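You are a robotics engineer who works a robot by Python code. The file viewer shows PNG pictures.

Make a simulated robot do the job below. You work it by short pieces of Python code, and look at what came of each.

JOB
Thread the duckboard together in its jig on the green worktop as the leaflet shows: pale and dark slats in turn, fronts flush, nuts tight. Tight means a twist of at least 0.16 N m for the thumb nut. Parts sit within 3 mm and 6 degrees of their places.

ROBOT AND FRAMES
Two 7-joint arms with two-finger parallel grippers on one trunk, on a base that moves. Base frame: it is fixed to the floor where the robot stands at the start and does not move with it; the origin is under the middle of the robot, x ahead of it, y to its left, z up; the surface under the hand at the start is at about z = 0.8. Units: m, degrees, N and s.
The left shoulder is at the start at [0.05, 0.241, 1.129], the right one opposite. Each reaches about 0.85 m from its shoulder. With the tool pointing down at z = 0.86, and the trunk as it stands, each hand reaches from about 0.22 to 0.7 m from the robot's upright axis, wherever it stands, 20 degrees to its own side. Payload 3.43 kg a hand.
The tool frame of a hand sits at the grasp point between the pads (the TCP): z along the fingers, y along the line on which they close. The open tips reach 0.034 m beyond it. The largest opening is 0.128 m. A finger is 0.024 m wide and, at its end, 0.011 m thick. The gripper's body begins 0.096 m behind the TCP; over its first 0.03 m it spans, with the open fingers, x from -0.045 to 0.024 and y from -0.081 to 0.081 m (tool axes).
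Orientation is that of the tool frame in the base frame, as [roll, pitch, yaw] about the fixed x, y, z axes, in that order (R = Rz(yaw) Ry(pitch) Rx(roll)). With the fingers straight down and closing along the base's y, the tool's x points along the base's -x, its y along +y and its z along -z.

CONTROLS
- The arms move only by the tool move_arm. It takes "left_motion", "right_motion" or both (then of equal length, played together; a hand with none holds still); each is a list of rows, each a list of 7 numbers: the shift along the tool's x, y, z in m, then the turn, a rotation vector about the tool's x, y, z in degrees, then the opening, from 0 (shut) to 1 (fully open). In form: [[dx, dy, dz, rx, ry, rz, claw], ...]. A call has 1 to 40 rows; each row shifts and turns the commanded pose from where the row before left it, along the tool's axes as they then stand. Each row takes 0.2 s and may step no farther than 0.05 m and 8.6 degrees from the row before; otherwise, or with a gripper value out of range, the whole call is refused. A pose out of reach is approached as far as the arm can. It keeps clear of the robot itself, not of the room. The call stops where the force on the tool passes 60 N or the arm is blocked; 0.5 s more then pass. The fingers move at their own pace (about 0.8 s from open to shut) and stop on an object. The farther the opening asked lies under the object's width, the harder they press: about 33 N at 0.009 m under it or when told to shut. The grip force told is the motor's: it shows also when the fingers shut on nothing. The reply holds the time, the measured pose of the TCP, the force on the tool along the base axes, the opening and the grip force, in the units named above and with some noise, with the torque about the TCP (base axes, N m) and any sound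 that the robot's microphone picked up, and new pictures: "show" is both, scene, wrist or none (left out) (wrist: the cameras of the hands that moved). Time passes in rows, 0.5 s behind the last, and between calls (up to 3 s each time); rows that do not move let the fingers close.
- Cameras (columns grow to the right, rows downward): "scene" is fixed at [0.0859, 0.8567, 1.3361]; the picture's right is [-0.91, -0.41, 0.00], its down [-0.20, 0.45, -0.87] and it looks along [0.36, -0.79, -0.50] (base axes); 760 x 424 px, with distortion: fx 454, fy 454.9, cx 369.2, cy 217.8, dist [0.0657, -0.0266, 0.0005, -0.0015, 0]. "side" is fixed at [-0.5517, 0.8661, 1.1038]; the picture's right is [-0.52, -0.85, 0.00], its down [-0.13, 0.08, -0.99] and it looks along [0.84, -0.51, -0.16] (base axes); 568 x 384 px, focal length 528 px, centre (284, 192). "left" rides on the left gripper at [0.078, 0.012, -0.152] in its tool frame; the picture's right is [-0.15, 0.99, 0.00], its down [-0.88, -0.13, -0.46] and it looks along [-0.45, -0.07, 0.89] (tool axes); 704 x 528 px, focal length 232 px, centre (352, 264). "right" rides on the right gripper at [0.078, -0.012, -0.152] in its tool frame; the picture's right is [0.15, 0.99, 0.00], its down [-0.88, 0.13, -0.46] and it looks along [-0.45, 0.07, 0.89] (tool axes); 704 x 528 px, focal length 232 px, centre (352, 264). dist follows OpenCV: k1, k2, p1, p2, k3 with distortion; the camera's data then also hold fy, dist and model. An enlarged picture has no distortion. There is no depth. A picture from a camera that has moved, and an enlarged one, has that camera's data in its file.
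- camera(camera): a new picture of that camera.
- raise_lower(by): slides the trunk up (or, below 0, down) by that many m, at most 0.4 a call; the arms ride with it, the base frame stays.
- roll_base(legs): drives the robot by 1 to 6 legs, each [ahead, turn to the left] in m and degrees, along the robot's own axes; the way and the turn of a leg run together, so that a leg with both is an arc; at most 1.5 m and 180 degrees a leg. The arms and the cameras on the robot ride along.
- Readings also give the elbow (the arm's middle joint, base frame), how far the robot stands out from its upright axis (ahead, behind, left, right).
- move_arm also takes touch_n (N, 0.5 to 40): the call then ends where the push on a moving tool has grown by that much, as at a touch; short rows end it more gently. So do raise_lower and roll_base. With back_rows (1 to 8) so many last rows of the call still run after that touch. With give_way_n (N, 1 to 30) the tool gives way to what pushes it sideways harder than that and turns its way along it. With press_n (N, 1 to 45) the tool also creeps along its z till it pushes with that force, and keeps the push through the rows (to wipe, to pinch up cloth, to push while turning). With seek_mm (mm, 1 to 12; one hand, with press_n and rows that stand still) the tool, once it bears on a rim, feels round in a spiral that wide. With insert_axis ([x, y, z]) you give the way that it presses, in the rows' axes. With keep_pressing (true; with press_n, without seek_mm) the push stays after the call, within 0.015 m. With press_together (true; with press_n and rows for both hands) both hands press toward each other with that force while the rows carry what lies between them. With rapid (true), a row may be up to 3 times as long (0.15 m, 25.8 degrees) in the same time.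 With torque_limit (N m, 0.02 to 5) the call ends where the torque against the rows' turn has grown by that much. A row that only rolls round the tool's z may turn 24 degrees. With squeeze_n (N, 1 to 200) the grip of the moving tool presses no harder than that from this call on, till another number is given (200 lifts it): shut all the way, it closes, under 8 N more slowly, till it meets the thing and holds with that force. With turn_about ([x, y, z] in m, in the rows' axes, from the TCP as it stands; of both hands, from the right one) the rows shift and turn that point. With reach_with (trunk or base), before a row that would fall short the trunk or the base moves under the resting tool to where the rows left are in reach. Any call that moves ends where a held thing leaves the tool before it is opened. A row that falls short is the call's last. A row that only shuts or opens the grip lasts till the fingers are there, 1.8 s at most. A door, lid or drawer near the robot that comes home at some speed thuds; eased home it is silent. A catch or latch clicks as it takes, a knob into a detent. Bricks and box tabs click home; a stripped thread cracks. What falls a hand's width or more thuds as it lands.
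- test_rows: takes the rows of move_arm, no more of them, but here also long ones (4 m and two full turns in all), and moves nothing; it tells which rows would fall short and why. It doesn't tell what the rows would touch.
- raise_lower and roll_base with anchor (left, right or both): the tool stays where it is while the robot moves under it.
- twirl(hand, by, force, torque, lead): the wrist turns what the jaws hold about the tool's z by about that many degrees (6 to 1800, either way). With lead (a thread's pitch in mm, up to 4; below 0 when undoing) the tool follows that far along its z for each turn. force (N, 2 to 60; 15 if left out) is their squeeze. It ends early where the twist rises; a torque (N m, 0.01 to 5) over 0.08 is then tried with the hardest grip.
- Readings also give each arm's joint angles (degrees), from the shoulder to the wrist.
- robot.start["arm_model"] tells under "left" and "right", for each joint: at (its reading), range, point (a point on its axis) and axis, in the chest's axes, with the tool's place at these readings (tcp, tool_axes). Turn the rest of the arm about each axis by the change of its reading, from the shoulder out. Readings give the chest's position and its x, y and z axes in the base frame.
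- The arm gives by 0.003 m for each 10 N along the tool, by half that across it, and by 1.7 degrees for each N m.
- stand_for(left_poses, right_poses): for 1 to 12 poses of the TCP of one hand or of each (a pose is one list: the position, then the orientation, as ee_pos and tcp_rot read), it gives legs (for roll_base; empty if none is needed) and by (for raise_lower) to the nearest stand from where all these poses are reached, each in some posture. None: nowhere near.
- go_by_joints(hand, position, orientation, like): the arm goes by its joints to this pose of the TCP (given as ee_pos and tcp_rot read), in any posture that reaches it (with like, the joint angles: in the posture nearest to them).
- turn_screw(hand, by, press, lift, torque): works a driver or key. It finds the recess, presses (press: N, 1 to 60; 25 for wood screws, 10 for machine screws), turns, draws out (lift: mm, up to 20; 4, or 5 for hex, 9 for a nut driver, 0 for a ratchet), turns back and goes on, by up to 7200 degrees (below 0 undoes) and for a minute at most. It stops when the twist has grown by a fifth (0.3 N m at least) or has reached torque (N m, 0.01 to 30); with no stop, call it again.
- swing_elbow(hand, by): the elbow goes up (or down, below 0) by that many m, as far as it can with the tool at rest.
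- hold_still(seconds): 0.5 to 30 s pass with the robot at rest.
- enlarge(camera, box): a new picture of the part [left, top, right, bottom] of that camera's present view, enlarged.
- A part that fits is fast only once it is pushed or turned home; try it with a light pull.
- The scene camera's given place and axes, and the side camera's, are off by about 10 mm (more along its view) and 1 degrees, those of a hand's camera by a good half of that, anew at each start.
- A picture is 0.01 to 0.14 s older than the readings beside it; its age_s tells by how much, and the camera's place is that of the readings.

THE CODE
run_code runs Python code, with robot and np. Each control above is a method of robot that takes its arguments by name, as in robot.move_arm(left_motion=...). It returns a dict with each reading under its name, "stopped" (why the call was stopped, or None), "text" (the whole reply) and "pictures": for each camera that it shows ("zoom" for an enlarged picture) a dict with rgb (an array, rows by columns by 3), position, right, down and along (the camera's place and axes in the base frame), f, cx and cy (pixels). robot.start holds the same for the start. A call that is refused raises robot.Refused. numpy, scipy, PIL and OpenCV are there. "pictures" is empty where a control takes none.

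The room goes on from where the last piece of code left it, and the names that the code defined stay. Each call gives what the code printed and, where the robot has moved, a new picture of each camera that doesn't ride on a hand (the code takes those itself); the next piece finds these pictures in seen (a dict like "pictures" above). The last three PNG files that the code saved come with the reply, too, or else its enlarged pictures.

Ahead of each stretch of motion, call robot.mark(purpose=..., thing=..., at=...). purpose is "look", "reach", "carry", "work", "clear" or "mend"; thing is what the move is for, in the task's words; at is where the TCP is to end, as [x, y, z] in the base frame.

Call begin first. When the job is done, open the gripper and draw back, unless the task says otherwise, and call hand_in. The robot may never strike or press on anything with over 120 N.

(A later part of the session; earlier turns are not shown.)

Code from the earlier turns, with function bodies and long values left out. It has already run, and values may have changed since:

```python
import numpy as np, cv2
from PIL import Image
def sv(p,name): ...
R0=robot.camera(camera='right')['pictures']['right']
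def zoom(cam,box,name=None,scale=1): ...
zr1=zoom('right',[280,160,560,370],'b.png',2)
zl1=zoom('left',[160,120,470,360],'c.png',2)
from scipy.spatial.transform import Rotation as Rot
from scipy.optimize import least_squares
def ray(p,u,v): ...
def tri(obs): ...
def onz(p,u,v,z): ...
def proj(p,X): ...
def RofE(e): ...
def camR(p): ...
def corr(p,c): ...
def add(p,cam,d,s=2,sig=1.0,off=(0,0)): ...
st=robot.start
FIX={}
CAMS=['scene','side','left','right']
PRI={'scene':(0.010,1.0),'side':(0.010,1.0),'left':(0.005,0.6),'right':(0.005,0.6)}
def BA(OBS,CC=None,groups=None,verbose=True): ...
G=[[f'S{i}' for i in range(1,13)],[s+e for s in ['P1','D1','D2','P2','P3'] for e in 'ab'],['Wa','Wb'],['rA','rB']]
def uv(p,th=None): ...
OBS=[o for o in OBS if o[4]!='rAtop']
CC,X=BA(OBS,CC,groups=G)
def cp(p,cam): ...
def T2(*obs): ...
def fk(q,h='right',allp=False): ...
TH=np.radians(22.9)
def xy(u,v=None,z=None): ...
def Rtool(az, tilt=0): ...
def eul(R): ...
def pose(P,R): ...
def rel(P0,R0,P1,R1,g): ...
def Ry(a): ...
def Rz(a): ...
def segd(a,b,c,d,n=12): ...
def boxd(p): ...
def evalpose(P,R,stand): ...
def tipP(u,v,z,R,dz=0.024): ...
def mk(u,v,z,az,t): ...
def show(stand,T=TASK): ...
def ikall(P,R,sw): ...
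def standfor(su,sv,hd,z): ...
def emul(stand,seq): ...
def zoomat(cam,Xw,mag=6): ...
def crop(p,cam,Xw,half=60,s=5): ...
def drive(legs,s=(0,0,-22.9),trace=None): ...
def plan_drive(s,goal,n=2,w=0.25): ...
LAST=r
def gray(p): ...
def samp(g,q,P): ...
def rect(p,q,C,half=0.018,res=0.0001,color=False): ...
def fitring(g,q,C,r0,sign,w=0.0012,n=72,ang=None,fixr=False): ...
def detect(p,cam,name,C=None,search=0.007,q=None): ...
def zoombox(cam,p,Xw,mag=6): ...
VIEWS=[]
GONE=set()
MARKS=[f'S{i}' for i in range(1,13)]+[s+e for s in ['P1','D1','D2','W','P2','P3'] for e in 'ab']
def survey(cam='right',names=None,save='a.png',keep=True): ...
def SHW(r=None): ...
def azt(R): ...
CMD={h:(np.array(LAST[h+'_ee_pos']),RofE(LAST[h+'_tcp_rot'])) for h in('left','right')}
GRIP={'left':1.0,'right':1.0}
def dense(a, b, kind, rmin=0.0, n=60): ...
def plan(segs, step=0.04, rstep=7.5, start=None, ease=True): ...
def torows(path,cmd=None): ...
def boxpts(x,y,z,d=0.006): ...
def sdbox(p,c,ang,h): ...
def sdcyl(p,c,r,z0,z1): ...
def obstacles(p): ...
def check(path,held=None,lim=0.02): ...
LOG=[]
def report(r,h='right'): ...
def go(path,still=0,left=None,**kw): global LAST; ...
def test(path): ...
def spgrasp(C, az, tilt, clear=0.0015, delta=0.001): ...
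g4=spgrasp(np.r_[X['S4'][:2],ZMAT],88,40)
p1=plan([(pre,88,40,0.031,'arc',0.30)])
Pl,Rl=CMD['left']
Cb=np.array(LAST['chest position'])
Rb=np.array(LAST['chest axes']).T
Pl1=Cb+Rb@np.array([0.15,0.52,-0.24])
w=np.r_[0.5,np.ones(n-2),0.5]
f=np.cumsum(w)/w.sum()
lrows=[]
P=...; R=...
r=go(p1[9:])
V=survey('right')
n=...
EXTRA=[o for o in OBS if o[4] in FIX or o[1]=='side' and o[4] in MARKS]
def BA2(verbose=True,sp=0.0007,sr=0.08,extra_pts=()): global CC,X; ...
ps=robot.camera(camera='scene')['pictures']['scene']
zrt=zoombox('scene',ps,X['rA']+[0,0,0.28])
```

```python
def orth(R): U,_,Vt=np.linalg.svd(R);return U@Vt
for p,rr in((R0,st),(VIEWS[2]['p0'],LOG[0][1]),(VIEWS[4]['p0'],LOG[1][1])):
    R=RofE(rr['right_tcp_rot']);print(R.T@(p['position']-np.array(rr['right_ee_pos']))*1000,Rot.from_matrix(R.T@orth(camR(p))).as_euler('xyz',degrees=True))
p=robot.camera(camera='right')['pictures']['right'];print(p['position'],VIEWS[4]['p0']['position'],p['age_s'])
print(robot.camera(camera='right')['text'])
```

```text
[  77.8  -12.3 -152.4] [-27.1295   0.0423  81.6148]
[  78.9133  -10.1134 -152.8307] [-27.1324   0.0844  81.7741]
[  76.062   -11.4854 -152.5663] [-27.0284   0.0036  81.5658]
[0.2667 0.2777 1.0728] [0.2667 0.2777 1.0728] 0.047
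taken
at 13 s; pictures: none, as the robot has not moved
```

```python
MP=np.array([0.0778,-0.0123,-0.1524]);MR=Rot.from_euler('xyz',[-27.15,0,81.63],degrees=True).as_matrix()
def vq(p,V):
    q=cp(p,V['cam']);c=V.get('c',np.zeros(6))
    if V['cam'] in('left','right'):
        T=np.array(p['position'])+orth(camR(p))@[0,0,0.17];Rv=Rot.from_rotvec(c[3:]).as_matrix()
        q['position']=T+Rv@(q['position']-T)+c[:3];q['right'],q['down'],q['along']=(Rv@camR(q)).T
    return q
def tcpof(V):
    p=V['p0'];c=V.get('c',np.zeros(6));Rc=orth(camR(p));R=Rc@MR.T;P=np.array(p['position'])-R@MP
    T=np.array(p['position'])+Rc@[0,0,0.17];Rv=Rot.from_rotvec(c[3:]).as_matrix()
    return T+Rv@(P-T)+c[:3],Rv@R
def toolcam(p):
    q=cp(p,'right');Rc=orth(camR(p));R=Rc@MR.T;P=np.array(p['position'])-R@MP
    q['position']=R.T@(q['position']-P);q['right'],q['down'],q['along']=(R.T@camR(q)).T;return q
def locate(V):
    def res(c):
        V['c']=c;e=[c[:3]/0.0007,c[3:]/np.radians(0.08)]
        for p,u,v,n in V['obs']:
            dist=np.linalg.norm(X[n]-p['position'])
            e.append((proj(vq(p,V),X[n])-[u,v])/np.hypot(0.35,p['f']*(0.00015 if n[0] in 'Sr' else 0.00005)/dist))
        return np.concatenate(e)
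    s=least_squares(res,np.zeros(6),x_scale=0.001,loss='soft_l1',f_scale=2.0);V['c']=s.x
    print('locate n',len(V['obs']),np.round(uv(s.x[:3])*1000,2),np.round(uv(np.degrees(s.x[3:])),3),'rms',round(float(np.sqrt((s.fun[6:]**2).mean())),2) if len(V['obs']) else None)
    return tcpof(V)
def rebase(P,R):
    Pc,Rc=CMD['right'];print('rebase',np.round(uv(P-Pc)*1000,2),np.round(uv(np.degrees(Rot.from_matrix(R@Rc.T).as_rotvec())),2));CMD['right']=(np.array(P),R)
rebase(*tcpof(VIEWS[4]))
ZMAT=0.8063
g4=spgrasp(np.r_[X['S4'][:2],ZMAT],88,40)
p2=plan([(g4+[0,0,0.02],88,40,0.031,'lin'),(g4,88,40,0.031,'lin',0,0.6)],step=0.02);check(p2)
r=go(p2)
V=survey('right',names=['S4','S5','S6','S7','S8','S9','P3a','P3b','P2b'],save=None);P,R=locate(V);print('vs goal',uv(P-g4)*1000,azt(R))
ps=robot.camera(camera='scene')['pictures']['scene']
sv(zoombox('scene',ps,X['S4']),'a.png');sv(zoombox('right',V['p0'],X['S4'],4),'b.png')
pd=robot.camera(camera='side')['pictures']['side'];sv(zoombox('side',pd,X['S4']),'c.png')
```

```text
rebase [ 3.7  -2.52  0.72] [ 0.16 -0.25 -0.02]
rows 6 near: {'P3': (13.7, 2), 'S4': (4.5, 4), 'mat': (1.5, 5), 'N1': (16.7, 5), 'P2': (19.8, 5)}
t 14.3 stop None | tcp [0.3631 0.2061 0.8423] err mm [-1.6 -0.1  0.7] rot [-0.49  0.17  0.03] F [-0.4  0.4  2.3] M [-0.01 -0.04 -0.02] open 0.0307 0.0
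   q [66.0, 43.3, -104.5, 124.5, -118.1, 36.5, -7.0] elbow [ 0.3112 -0.2321  1.1071] chest z 1.209
   TEXT ["right joints allow a turn about the tool's z of: [230.0, -230.0]"]
S4 d [-0.7  0.3] r 4.88 10.56 ok 0.79 dd 0.04
S5 d [-1.  -0.3] r 4.91 10.88 ok 0.78 dd 0.52
S6 d [-1.2 -0.5] r 4.52 10.88 ok 0.85 dd 0.02
S7 d [-1.6 -0.7] r 4.51 10.9 ok 0.9 dd 0.02
S8 d [-1.8 -0.7] r 4.5 10.91 ok 0.85 dd 0.03
S9 d [-2.2 -0.8] r 4.47 10.94 ok 0.85 dd 0.02
P3a d [-1.3 -0.2] r 4.85 0 ok 1.0 dd 0
locate n 7 [ 0.49 -0.78  1.29] [ 0.028 -0.008  0.006] rms 0.43
vs goal [ 0.5264 -0.4064  0.9461] (np.float64(88.02389428761671), np.float64(39.725644353021416))
at 14 s; pictures: scene, side, a.png, b.png, c.png
```

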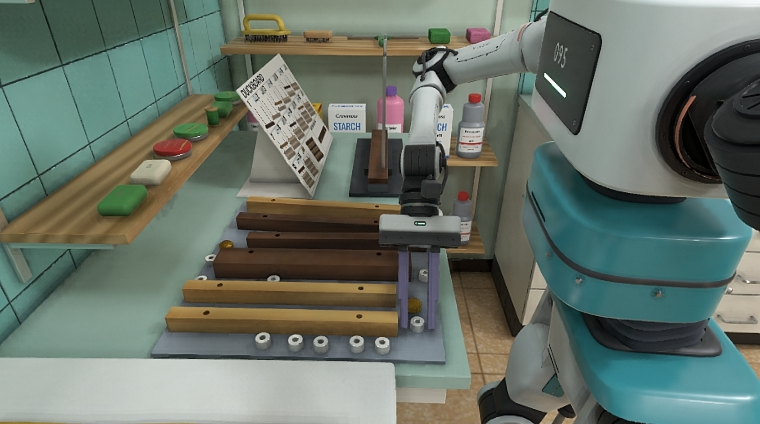

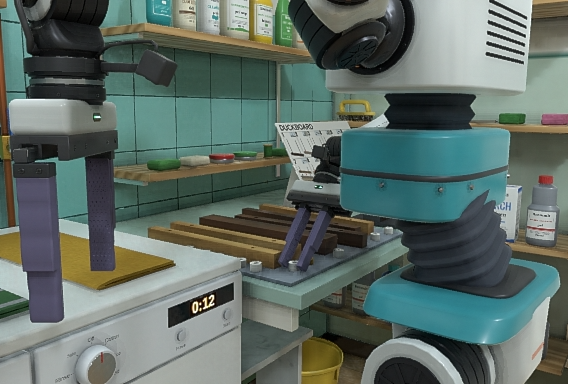

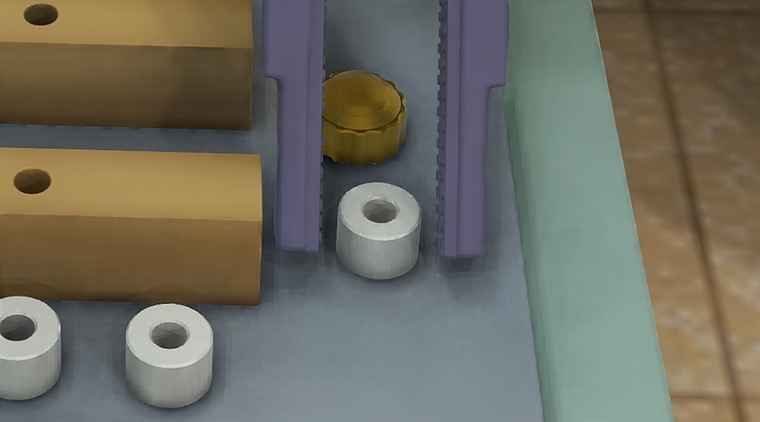

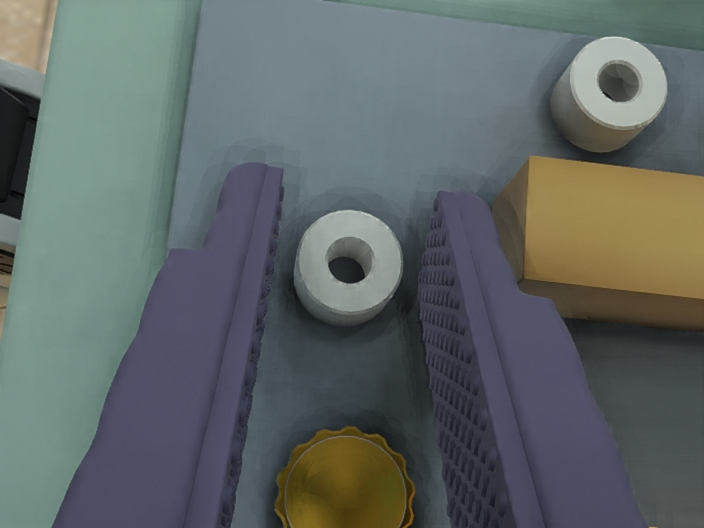

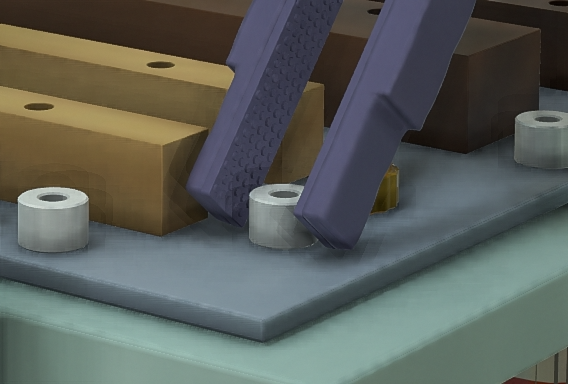

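```python
r=robot.hold_still(seconds=1);report(r)
def overlay(p,q,polys,s=2,name='a.png',col=(255,0,0)):
    im=cv2.resize(np.asarray(p['rgb']).astype(np.uint8),None,fx=s,fy=s,interpolation=cv2.INTER_CUBIC)
    for pl in polys:
        w=proj(q,np.array(pl))*s-0.5
        cv2.polylines(im,[np.round(w*16).astype(np.int32)],False,col,1,cv2.LINE_AA,4)
    if name: Image.fromarray(im).save(name)
    return im
def circ(C,r,z=None,n=48):
    a=np.linspace(0,2*np.pi,n);C=np.array(C,float)
    if z is not None: C[2]=z
    return C+np.column_stack([r*np.cos(a),r*np.sin(a),0*a])
def fingerpolys(P,R,o):
    return [np.array([[.012,s*o/2,-0.02],[.012,s*o/2,.034],[-.012,s*o/2,.034],[-.012,s*o/2,-.02]])@R.T+P for s in(1,-1)]
pl=[circ(X['S4'],.011,0.8208),circ(X['S4'],.011,0.8068)]+fingerpolys(P,R,0.0307)
p=zoombox('scene',ps,X['S4']);overlay(p,cp(p,'scene'),pl,2,'a.png')
p=zoombox('side',pd,X['S4']);overlay(p,cp(p,'side'),pl,2,'b.png')
p=zoombox('right',V['p0'],X['S4']);overlay(p,vq(p,V),pl,2,'c.png')
```

```text
t 15.3 stop None | tcp [0.3632 0.2062 0.8424] err mm [-1.6  0.   0.8] rot [-0.5   0.09  0.06] F [-0.4 -0.8  1.5] M [ 0.01 -0.01  0.03] open 0.0307 0.2
   q [66.0, 43.3, -104.5, 124.6, -118.1, 36.5, -7.1] elbow [ 0.3112 -0.2321  1.1071] chest z 1.2089
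at 15 s; pictures: scene, side, a.png, b.png, c.png
```

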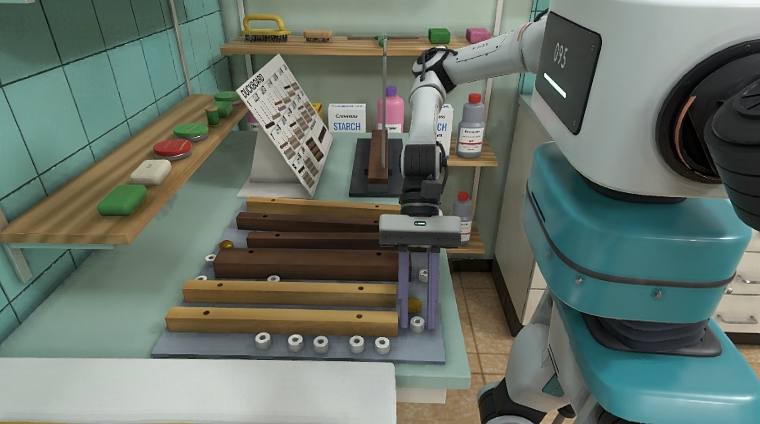

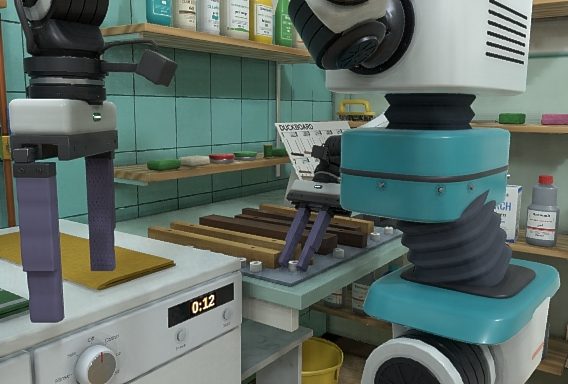

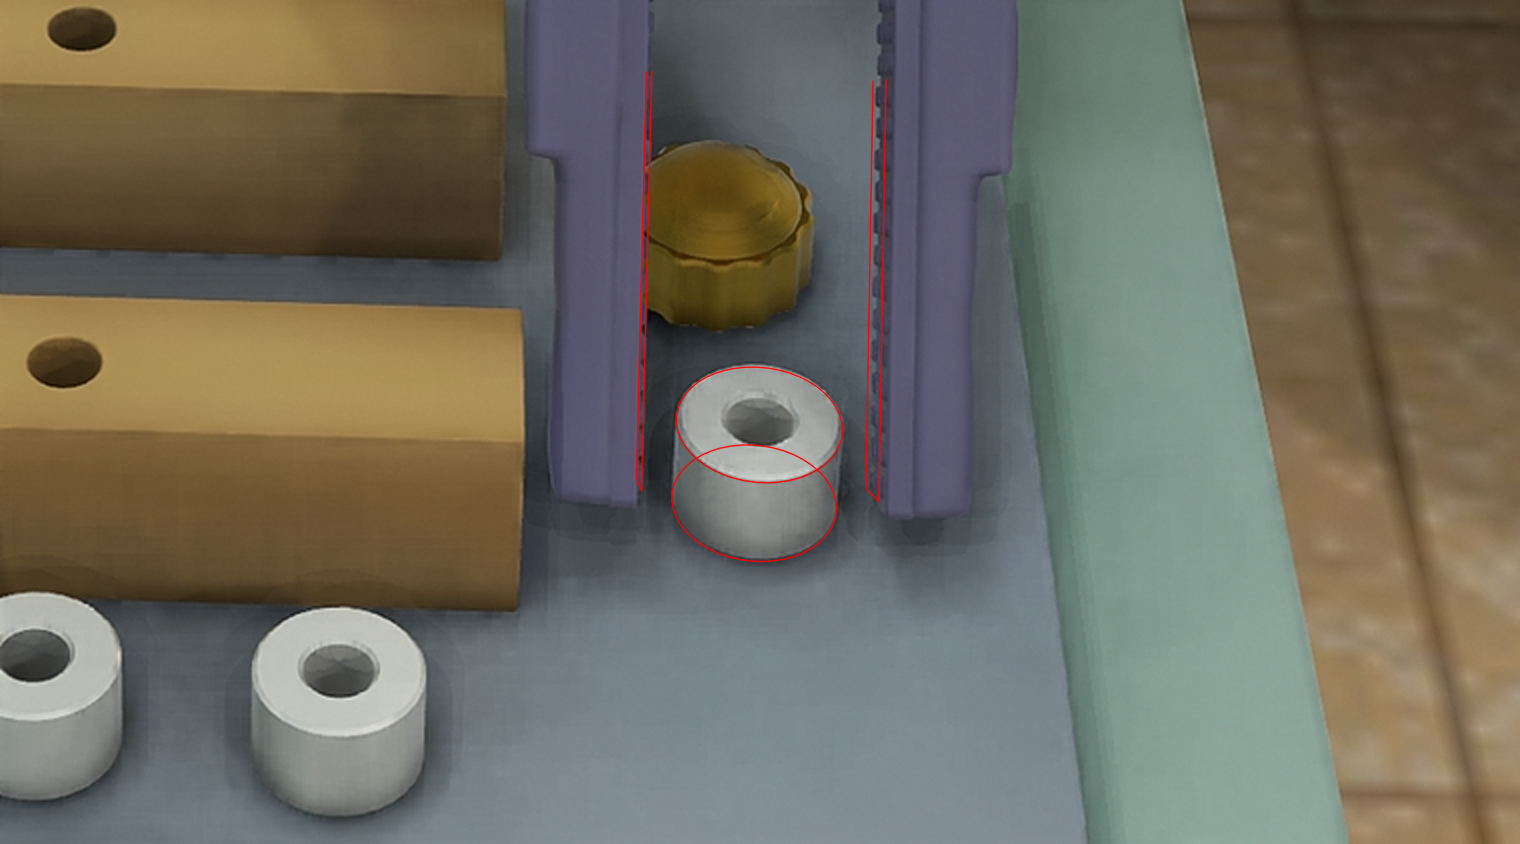

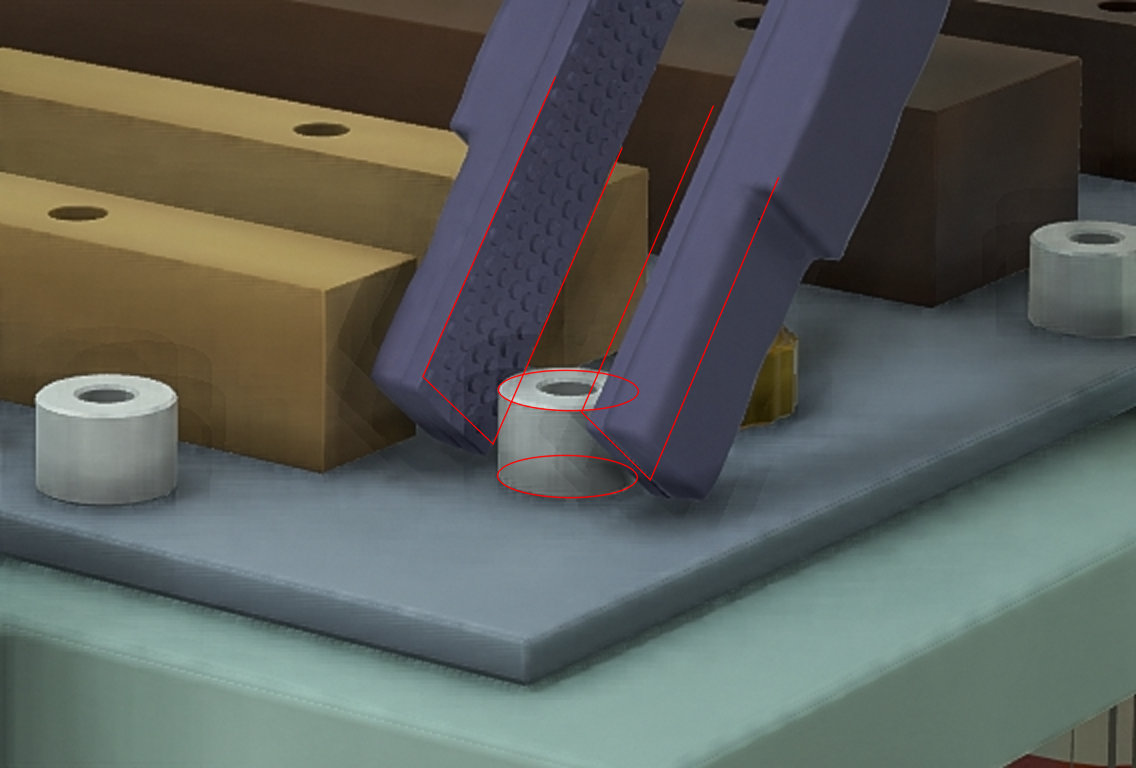

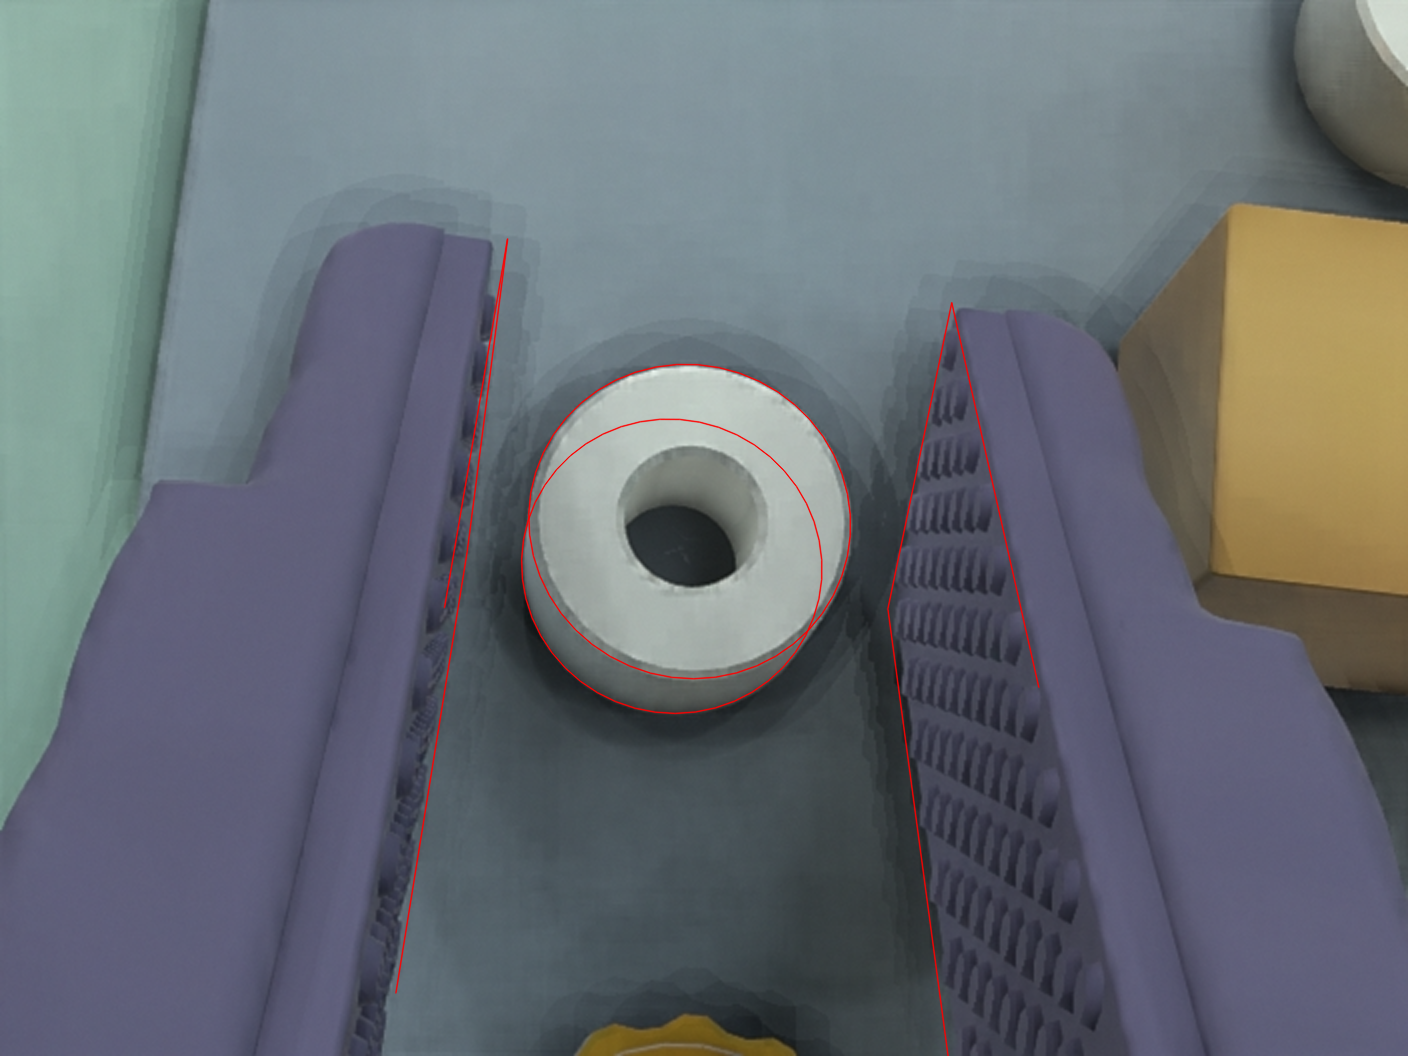

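```python
for i in range(4):
    r=robot.hold_still(seconds=0.5)
    p=robot.camera(camera='right')['pictures']['right'];Pp,Rp=tcpof(dict(p0=p))
    print(r['time'],np.round(uv(np.array(r['right_ee_pos'])-P)*1000,2),np.round(uv(Pp-P)*1000,2),r['right_tcp_rot'],np.round(eul(Rp),2),r['right_ft_force'],r['robot x, y, heading'],r['chest position'])
print(eul(R))
```

```text
15.8 [-2.1   0.41 -0.11] [-0.43  0.81 -1.2 ] [-179.8, -39.5, 110.9] [-179.84  -39.68  110.84] [-0.8, -0.7, 1.1] [-0.0184, 0.238, 18.7] [-0.019, 0.24, 1.2089]
16.3 [-2.1   0.41 -0.11] [-0.44  0.8  -1.2 ] [-179.8, -39.5, 110.9] [-179.84  -39.67  110.84] [-1.2, -0.5, 2.0] [-0.0184, 0.238, 18.7] [-0.019, 0.24, 1.2089]
16.8 [-2.1   0.41 -0.11] [-0.44  0.79 -1.2 ] [-179.8, -39.5, 110.9] [-179.84  -39.67  110.84] [-0.7, -0.7, 1.0] [-0.0184, 0.238, 18.7] [-0.019, 0.24, 1.2089]
17.3 [-2.1   0.41 -0.11] [-0.44  0.79 -1.2 ] [-179.8, -39.5, 110.9] [-179.84  -39.67  110.84] [0.2, -0.6, 1.8] [-0.0184, 0.238, 18.7] [-0.019, 0.24, 1.2089]
[-179.8357  -39.7255  110.8189]
at 17 s; pictures: scene, side
```

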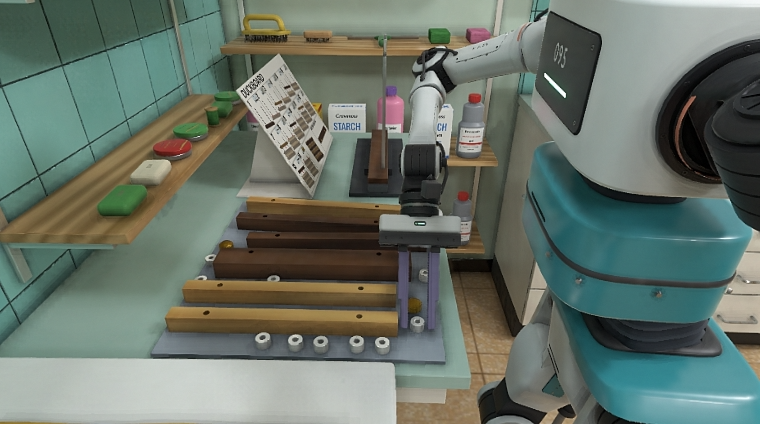

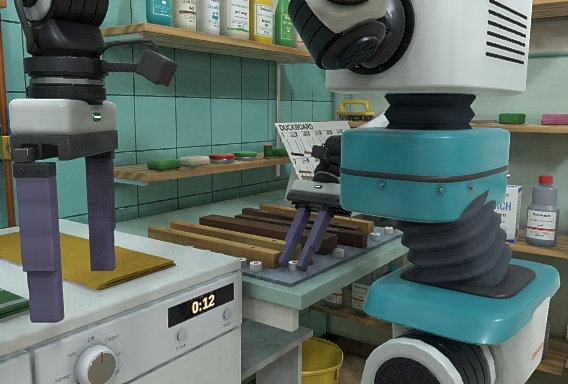

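```python
TIP=0.0362
FING=np.vstack([boxpts((-.012,.012),(0,.012),(-.004,TIP),0.003),boxpts((-.012,.012),(0,.016),(-.096,-.004),0.005)])
def spgrasp(C,az,tilt,clear=0.0012,delta=0.0005):
    R=Rtool(az,tilt);a=np.radians(az)+TH;h=np.array([np.cos(a),np.sin(a),0])
    corner=np.array(C,float)+[0,0,clear]-h*delta
    return corner-R@np.array([-0.012,0,TIP])
def here(o=None,d=(0,0,0)):
    P,R=CMD['right'];return np.r_[P+np.array(d),azt(R),GRIP['right']*0.128 if o is None else o]
r=go(np.array([here(None,(0,0,0.0018)),here(0,(0,0,0.0018))]))
GONE.add('S4')
V=survey('right',names=['S5','S6','S7','S8','S9','P3a','P3b','P2b','P2a'],save=None);P,R=locate(V)
p=zoombox('right',V['p0'],X['S4']);d=detect(p,'right','S4',q=vq(p,V));print({k:v for k,v in d.items() if k!='q'},uv(d['C']-X['S4'])*1000)
print('in tool',R.T@(d['C']-P))
overlay(p,vq(p,V),[circ(d['C'],.011,0.8208),circ(d['C'],.011,0.8068),circ(d['C'],.005,0.8213),circ(d['C'],.0045,0.8068)],2,'a.png')
```

```text
t 18.2 stop None | tcp [0.3646 0.2078 0.8442] err mm [-0.2  1.6  0.8] rot [-0.49  0.17  0.13] F [ 0.3  0.2 -0.5] M [-0.01  0.    0.  ] open 0.02 32.9
   q [66.1, 43.3, -104.4, 124.7, -118.0, 36.7, -7.0] elbow [ 0.3112 -0.2321  1.1071] chest z 1.2089
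   TEXT ["right joints allow a turn about the tool's z of: [230.0, -230.0]"]
S5 d [-1.8 -0.5] r 4.92 10.85 ok 0.75 dd 0.51
S6 d [-2.2 -0.7] r 4.51 10.85 ok 0.85 dd 0.01
S7 d [-2.7 -0.9] r 4.5 10.87 ok 0.93 dd 0.01
S8 d [-3.1 -0.9] r 4.5 10.89 ok 0.85 dd 0.01
S9 d [-3.4 -0.9] r 4.46 10.94 ok 0.85 dd 0.01
P3a d [-2.4 -0.3] r 4.84 0 ok 1.0 dd 0
P2a d [-2.6  0.4] r 4.82 0 ok 1.0 dd 0
locate n 7 [ 1.19 -1.14  1.75] [ 0.053  0.013 -0.037] rms 0.38
{'C': array([0.2512, 0.3451, 0.8211]), 'Ci': array([0.2512, 0.3452, 0.8211]), 'Co': array([0.2512, 0.3451, 0.8211]), 'r': np.float64(0.004915322630454501), 'r2': np.float64(0.010619255521501206), 'ok': 0.7638888888888888, 'sc': 0.695824146270752, 'dd': np.float64(4.289513009587568e-05)} [0.4779 0.3037 0.    ]
in tool [-0.0031 -0.0002  0.0262]
at 18 s; pictures: scene, side, a.png
```

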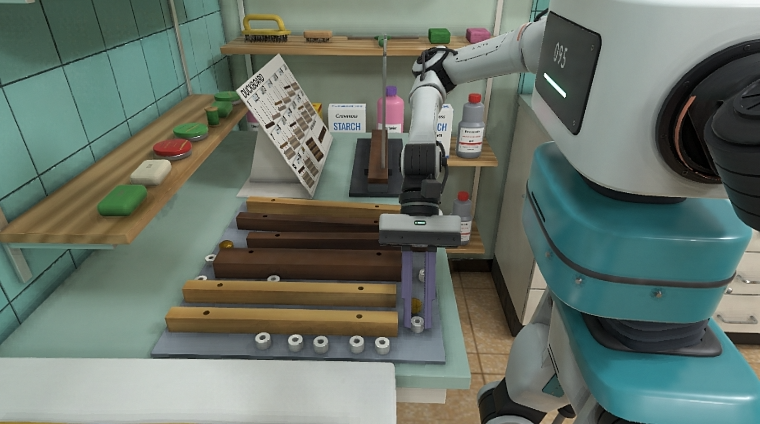

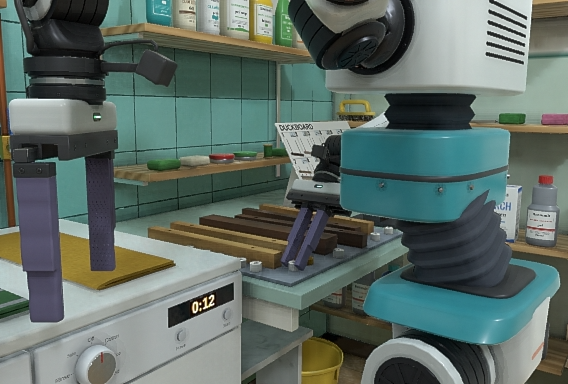

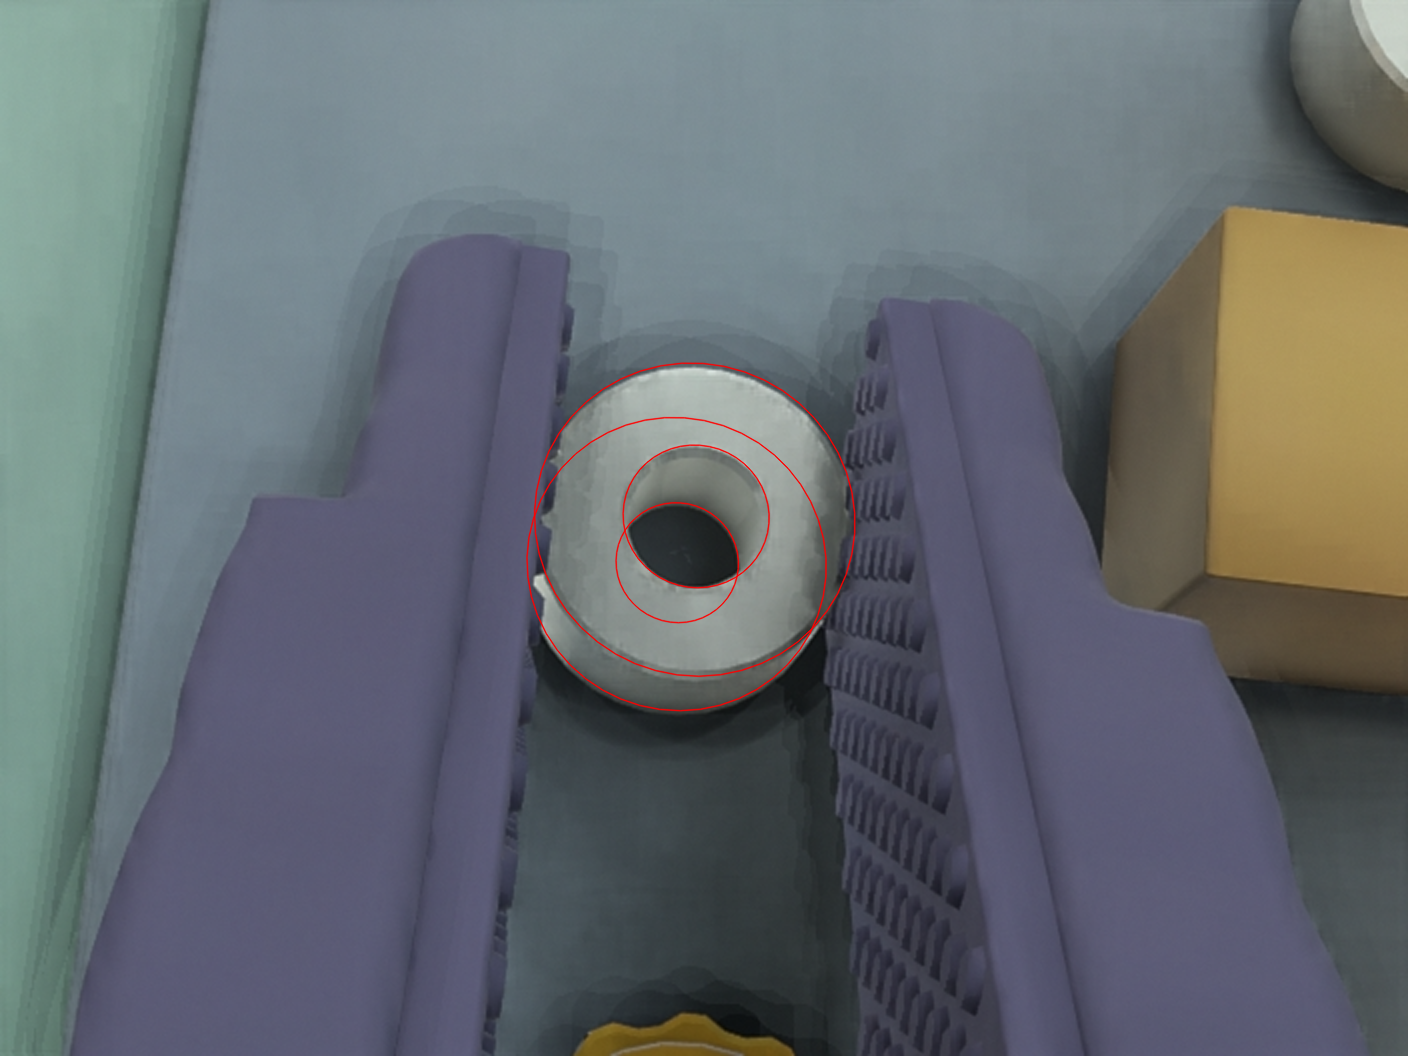

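```python
for h in ('left','right'):
    R_=RofE(st[h+'_tcp_rot']);P_=np.array(st[h+'_ee_pos'])
    for sx in (1,-1):
        for sy in (1,-1):
            FIX[f'{h[0]}{"p" if sx>0 else "m"}{"p" if sy>0 else "m"}']=P_+R_@np.array([0.012*sx,0.0647*sy,0.034])
BA2(sp=0.0008)
for Vv,rr in((VIEWS[2],LOG[0][1]),(VIEWS[4],LOG[1][1]),(VIEWS[7],LOG[2][1]),(VIEWS[8],LOG[3][1])):
    Pv,Rv=tcpof(Vv);print('reading - vision',np.round(uv(np.array(rr['right_ee_pos'])-Pv)*1000,2))
P,R=tcpof(V);d=detect(p,'right','S4',q=vq(p,V));print('in tool',R.T@(d['C']-P),'corner z',(P+R@[-0.012,0,0.034])[2])
for o in EXTRA:
    if o[4] in FIX: print(o[1],o[4],np.round(proj(cp(o[0],o[1]),FIX[o[4]])-o[2:4],1),end='; ')
```

```text
right 20 rms 0.24 [ 0.23  0.23 -0.68] [ 0.053 -0.024  0.052]
left 16 rms 0.19 [ 0.29 -0.15  0.25] [-0.015 -0.006 -0.015]
right 7 rms 0.29 [ 0.55 -1.05 -1.08] [-0.032 -0.005  0.02 ]
scene 21 rms 0.21 [-0.  0.  0.] [-0.  0.  0.]
right 13 rms 0.2 [-0.4   1.12  0.49] [ 0.023  0.095 -0.018]
right 14 rms 0.19 [0.22 0.17 0.38] [ 0.017 -0.022  0.012]
left 10 rms 0.21 [-0.08  0.26 -0.19] [0.003 0.013 0.014]
right 7 rms 0.28 [ 0.   -0.19  0.61] [ 0.015 -0.009  0.01 ]
right 7 rms 0.22 [ 0.72 -0.56  1.06] [ 0.029  0.01  -0.026]
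scene [-10.63  12.21  -3.67] [-0.325 -0.453 -0.105] sd [0.95 0.66 0.5 ] [0.034 0.075 0.043]
side [-0.09 -2.59 -1.5 ] [ 0.043  0.428 -0.307] sd [2.21 1.93 1.9 ] [0.092 0.113 0.09 ]
left [ 4.91 -0.38 -0.57] [ 0.301 -0.74   0.507] sd [0.45 0.44 0.62] [0.084 0.088 0.09 ]
right [-0.41 -3.77  4.94] [-0.002 -0.012 -0.243] sd [0.32 0.35 0.53] [0.062 0.051 0.081]
z 0.8218707676411366 0.8372214336651793 0.8422101098758575 sd [0.6211 0.5639 0.5233]
reading - vision [-2.1  -0.74  0.2 ]
reading - vision [-0.43 -0.01  0.41]
reading - vision [-1.65 -0.27  0.48]
reading - vision [-0.35  1.37  1.59]
in tool [-0.0025 -0.0003  0.0248] corner z 0.8087685170821826
right rpm [ 1.2 -1. ]; right rmm [0.8 2.7]; right rpp [-1.  -1.2]; right rmp [-4.  -3.2]; left lpm [-1.5 -0.5]; left lmm [ 1.7 -2.8]; left lpp [-0.8 -1.5]; left lmp [0.8 4.8]; scene lmm [-0.9 -1.6]; scene lpm [-3.3 -1. ]; scene rmm [-0.9 -0.3]; scene rpm [-2.1  0.4]; side lmm [-0.7 -0.7]; side lpm [-1.1 -1.4];
at 18 s; pictures: none, as the robot has not moved
```

```python
TIP=0.035;ZMAT=X['P1a'][2]-0.030
FING=np.vstack([boxpts((-.012,.012),(0,.012),(-.005,TIP),0.003),boxpts((-.012,.012),(0,.016),(-.096,-.005),0.005)])
for n in('rA','rB','N1','N2'):
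    X[n],e=tri([(cp(o[0],o[1]),o[2],o[3]) for o in OBS if o[4]==n]);print(n,uv(X[n]),e)
u0,v0=proj(cp(zrt,'scene'),np.array([0.5147,-0.1296,0.8462+0.28]))
o,dd=ray(cp(zrt,'scene'),u0+(561.5-540)/6,v0+(446-540)/6)
t=(uv(X['rA'])[1]-uv(o)[1])/uv(dd)[1];print('tip A',uv(o+t*dd))
rebase(P,R)
HB=R.T@(np.r_[d['C'][:2],ZMAT]-P);HAX=R.T@[0,0,1.];print(HB,HAX)
ZTOP=1.133
def sptcp(C,az,tilt): return np.array(C)-Rtool(az,tilt)@HB
TA=np.r_[X['rA'][:2],ZTOP];TB=np.r_[X['rB'][:2],ZTOP]
tl=azt(R)[1]
hov=sptcp(TA+[0,0,0.012],-20,tl)
p3=plan([(P+[0,0,0.04],88,tl,None,'lin'),(sptcp(xy(0.41,-0.18,1.165),5,tl),5,tl,None,'arc',0.29),(hov+[0,0,0.012],-20,tl,None,'arc'),(hov,-20,tl,None,'lin',0,0.5)]);check(p3);test(p3)
print(np.array([np.r_[uv(w),w[3:5],np.linalg.norm(w[:3]-0.236*Rtool(w[3],w[4])[:,2]-SHW())] for w in p3]))
```

```text
rA [ 0.4222 -0.3222  0.8464] [np.float64(0.6), np.float64(0.4), np.float64(1.3), np.float64(1.4)]
rB [ 0.422  -0.5627  0.8468] [np.float64(0.9), np.float64(0.8), np.float64(0.4)]
N1 [0.3673 0.1725 0.8175] [np.float64(0.8), np.float64(1.0), np.float64(1.0)]
N2 [0.7355 0.0037 0.8174] [np.float64(2.4), np.float64(1.8), np.float64(1.0)]
tip A [ 0.4224 -0.3222  1.1314]
rebase [ 0.2   0.2  -0.75] [-0.38  0.11  0.02]
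[-0.0119 -0.0002  0.0361] [ 0.6376 -0.0017 -0.7704]
rows 21 near: {'P3': (12.4, 1), 'mat': (19.7, 0), 'rA': (14.5, 20)}
every row is in reach
[[  0.3654   0.2062   0.8615  87.9263  39.612    0.3091]
 [  0.3776   0.1972   0.8914  85.3886  39.612    0.2971]
 [  0.4018   0.1772   0.9125  80.2015  39.612    0.2943]
 [  0.4246   0.1542   0.9329  74.8734  39.612    0.2931]
 [  0.4446   0.1288   0.9533  69.5412  39.612    0.2926]
 [  0.4613   0.1011   0.9738  64.1809  39.612    0.2924]
 [  0.4743   0.0717   0.9945  58.772   39.612    0.2922]
 [  0.4831   0.041    1.0155  53.2977  39.612    0.2917]
 [  0.4875   0.0095   1.0367  47.7448  39.612    0.2908]
 [  0.4873  -0.022    1.0583  42.1042  39.612    0.2893]
 [  0.4824  -0.0529   1.0803  36.37    39.612    0.2873]
 [  0.4731  -0.0825   1.1026  30.5385  39.612    0.2851]
 [  0.4596  -0.1102   1.1253  24.6066  39.612    0.2831]
 [  0.4425  -0.1354   1.1484  18.5698  39.612    0.2817]
 [  0.4226  -0.158    1.172   12.4217  39.612    0.2817]
 [  0.4038  -0.18     1.1931   6.0944  39.612    0.285 ]
 [  0.4023  -0.212    1.1986  -0.6575  39.612    0.2963]
 [  0.4074  -0.2499   1.1964  -7.607   39.612    0.3113]
 [  0.4094  -0.2881   1.1941 -14.5837  39.612    0.327 ]
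 [  0.4092  -0.3141   1.1865 -19.3442  39.612    0.3351]
 [  0.4091  -0.3176   1.1804 -20.      39.612    0.3339]]
at 18 s; pictures: scene, side
```

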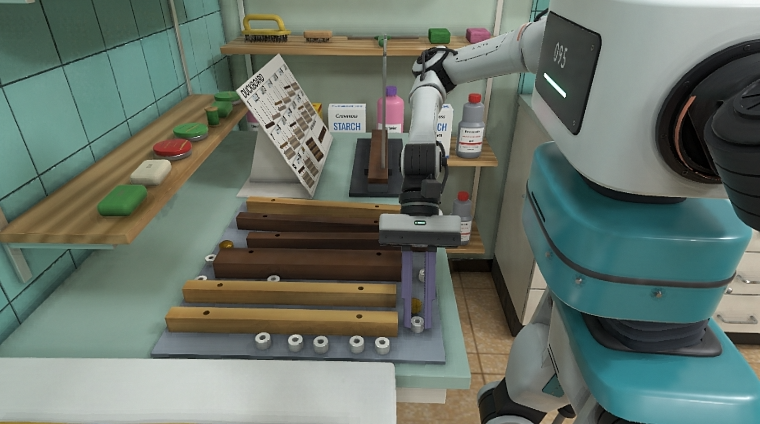

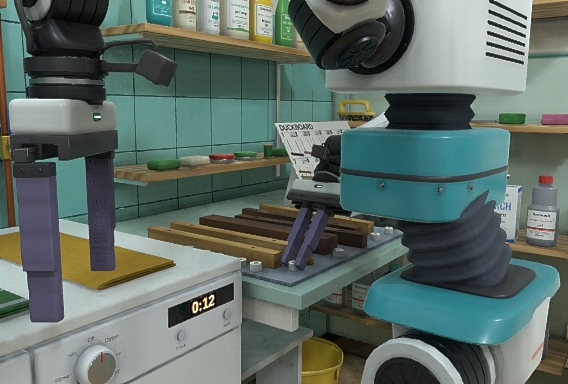

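```python
robot.mark(purpose="carry",thing="spacer",at=[float(a) for a in sptcp(np.r_[TA[:2],0.8465],-20,tl)])
r=go(p3[:16])
V=survey('right',save=None);P,R=locate(V);sv(V['p0'],'a.png');V1=V
zA1=zoombox('right',V['p0'],TA);zB1=zoombox('right',V['p0'],TB);zA1b=zoombox('right',V['p0'],X['rA']);zB1b=zoombox('right',V['p0'],X['rB'])
zH=zoombox('right',V['p0'],P+R@HB)
ims=[overlay(z,vq(z,V),[circ(T,.004),circ(T,.004,0.8465)],1,None) for z,T in((zA1,TA),(zB1,TB),(zA1b,TA),(zB1b,TB))]
Image.fromarray(np.vstack([np.hstack(ims[:2]),np.hstack(ims[2:])])).save('b.png')
overlay(zH,vq(zH,V),[circ(P+R@HB,.011),circ(P+R@(HB+HAX*0.0145),.011)],1,'c.png')
```

```text
t 22.0 stop None | tcp [ 0.4027 -0.1803  1.1915] err mm [-1.1 -0.3 -1.6] rot [ 0.34 -0.25  0.06] F [-0.   0.2  0.2] M [ 0.01 -0.01  0.  ] open 0.02 32.5
   q [105.1, 102.5, -62.1, 131.6, -77.5, 86.4, 22.5] elbow [ 0.0347 -0.3164  1.2009] chest z 1.2064
   TEXT ["right joints allow a turn about the tool's z of: [150.0, -190.0]"]
S2 d [-0.4 -0.9] r 4.71 10.7 ok 0.79 dd 0.14
S3 d [-0.2 -1.3] r 4.87 10.9 ok 0.72 dd 0.46
S5 d [-0.3 -1.6] r 4.97 10.5 ok 0.83 dd 0.07
S6 d [-0.3 -1.7] r 4.48 10.53 ok 0.74 dd 0.55
S7 d [-0.4 -2. ] r 4.51 10.96 ok 0.81 dd 0.08
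S8 d [-0.5 -1.4] r 4.94 10.5 ok 0.78 dd 0.03
S9 d [-0.6 -1.7] r 4.48 10.49 ok 0.69 dd 0.56
S11 d [-0.9 -0.8] r 4.93 10.55 ok 0.68 dd 0.07
S12 d [-0.7 -0.7] r 4.94 10.51 ok 0.72 dd 0.05
P1b d [-0.4 -0.8] r 4.84 0 ok 1.0 dd 0
D1a d [-0.4 -0.8] r 4.83 0 ok 0.99 dd 0
D1b d [-0.6 -0.8] r 4.81 0 ok 0.93 dd 0
D2a d [-0.3 -0.9] r 4.84 0 ok 1.0 dd 0
D2b d [-0.6 -0.9] r 4.82 0 ok 0.99 dd 0
Wa d [-0.3 -1.1] r 4.81 0 ok 1.0 dd 0
Wb d [-0.7 -1. ] r 4.83 0 ok 1.0 dd 0
P2a d [-0.4 -1.5] r 4.83 0 ok 1.0 dd 0
P2b d [-0.9 -1.4] r 4.85 0 ok 0.99 dd 0
P3a d [-0.3 -1.7] r 4.83 0 ok 1.0 dd 0
P3b d [-0.9 -1.7] r 4.8 0 ok 1.0 dd 0
locate n 20 [ 0.69 -0.06  0.33] [ 0.104  0.025 -0.037] rms 0.68
Traceback (most recent call last):
  File "code25", line 4, in vq
    q=cp(p,V['cam']);c=V.get('c',np.zeros(6))
  File "code9", line 4, in cp
    def cp(p,cam): return corr(p,CC[cam])
                          ~~~~^^^^^^^^^^^
  File "code8", line 5, in corr
    R=camR(p); U,_,Vt=np.linalg.svd(R); R=U@Vt
  File "code8", line 3, in camR
    def camR(p): return np.column_stack([p['right'],p['down'],p['along']])
                                         ~^^^^^^^^^
TypeError: 'NoneType' object is not subscriptable
at 22 s; pictures: scene, side, a.png
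```

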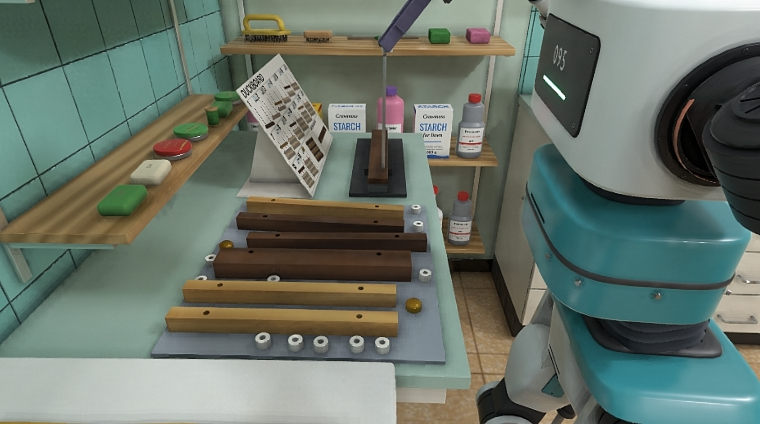

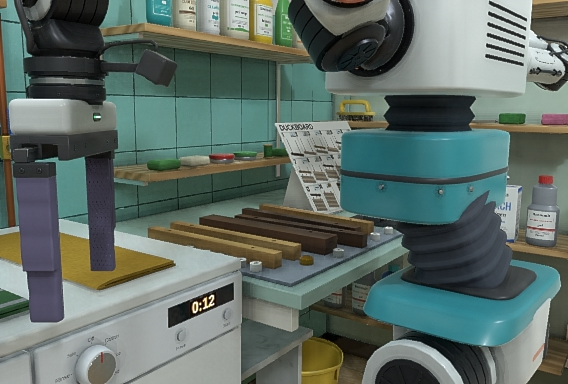

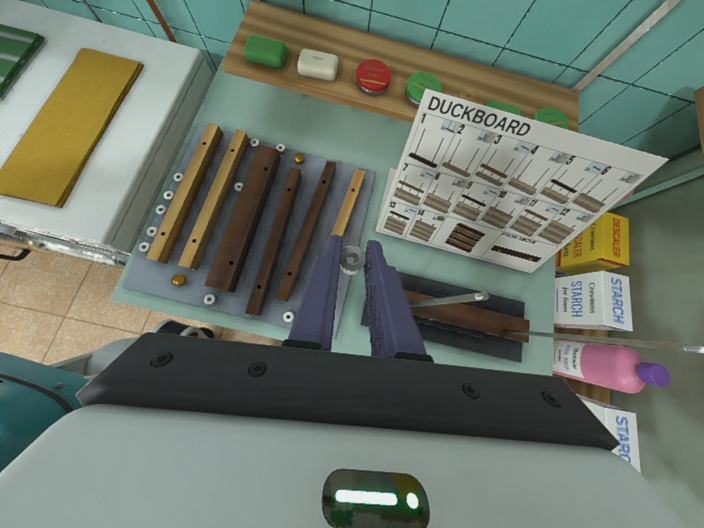

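```python
zB1=zoom('right',[587,305,704,393])
ims=[overlay(z,vq(z,V),[circ(T,.004),circ(T,.004,0.8465)],1,None) for z,T in((zA1,TA),(zB1,TB),(zB1b,TB))]
ims.append(overlay(zH,vq(zH,V),[circ(P+R@HB,.011),circ(P+R@(HB+HAX*0.0145),.011)],1,None))
Image.fromarray(np.vstack([np.hstack(ims[:2]),np.hstack(ims[2:])])).save('a.png')
z=zoom('right',[380,90,560,250],'b.png',2)
z=zoom('right',[430,190,570,280],'c.png',2)
```

```text
at 22 s; pictures: a.png, b.png, c.png
```

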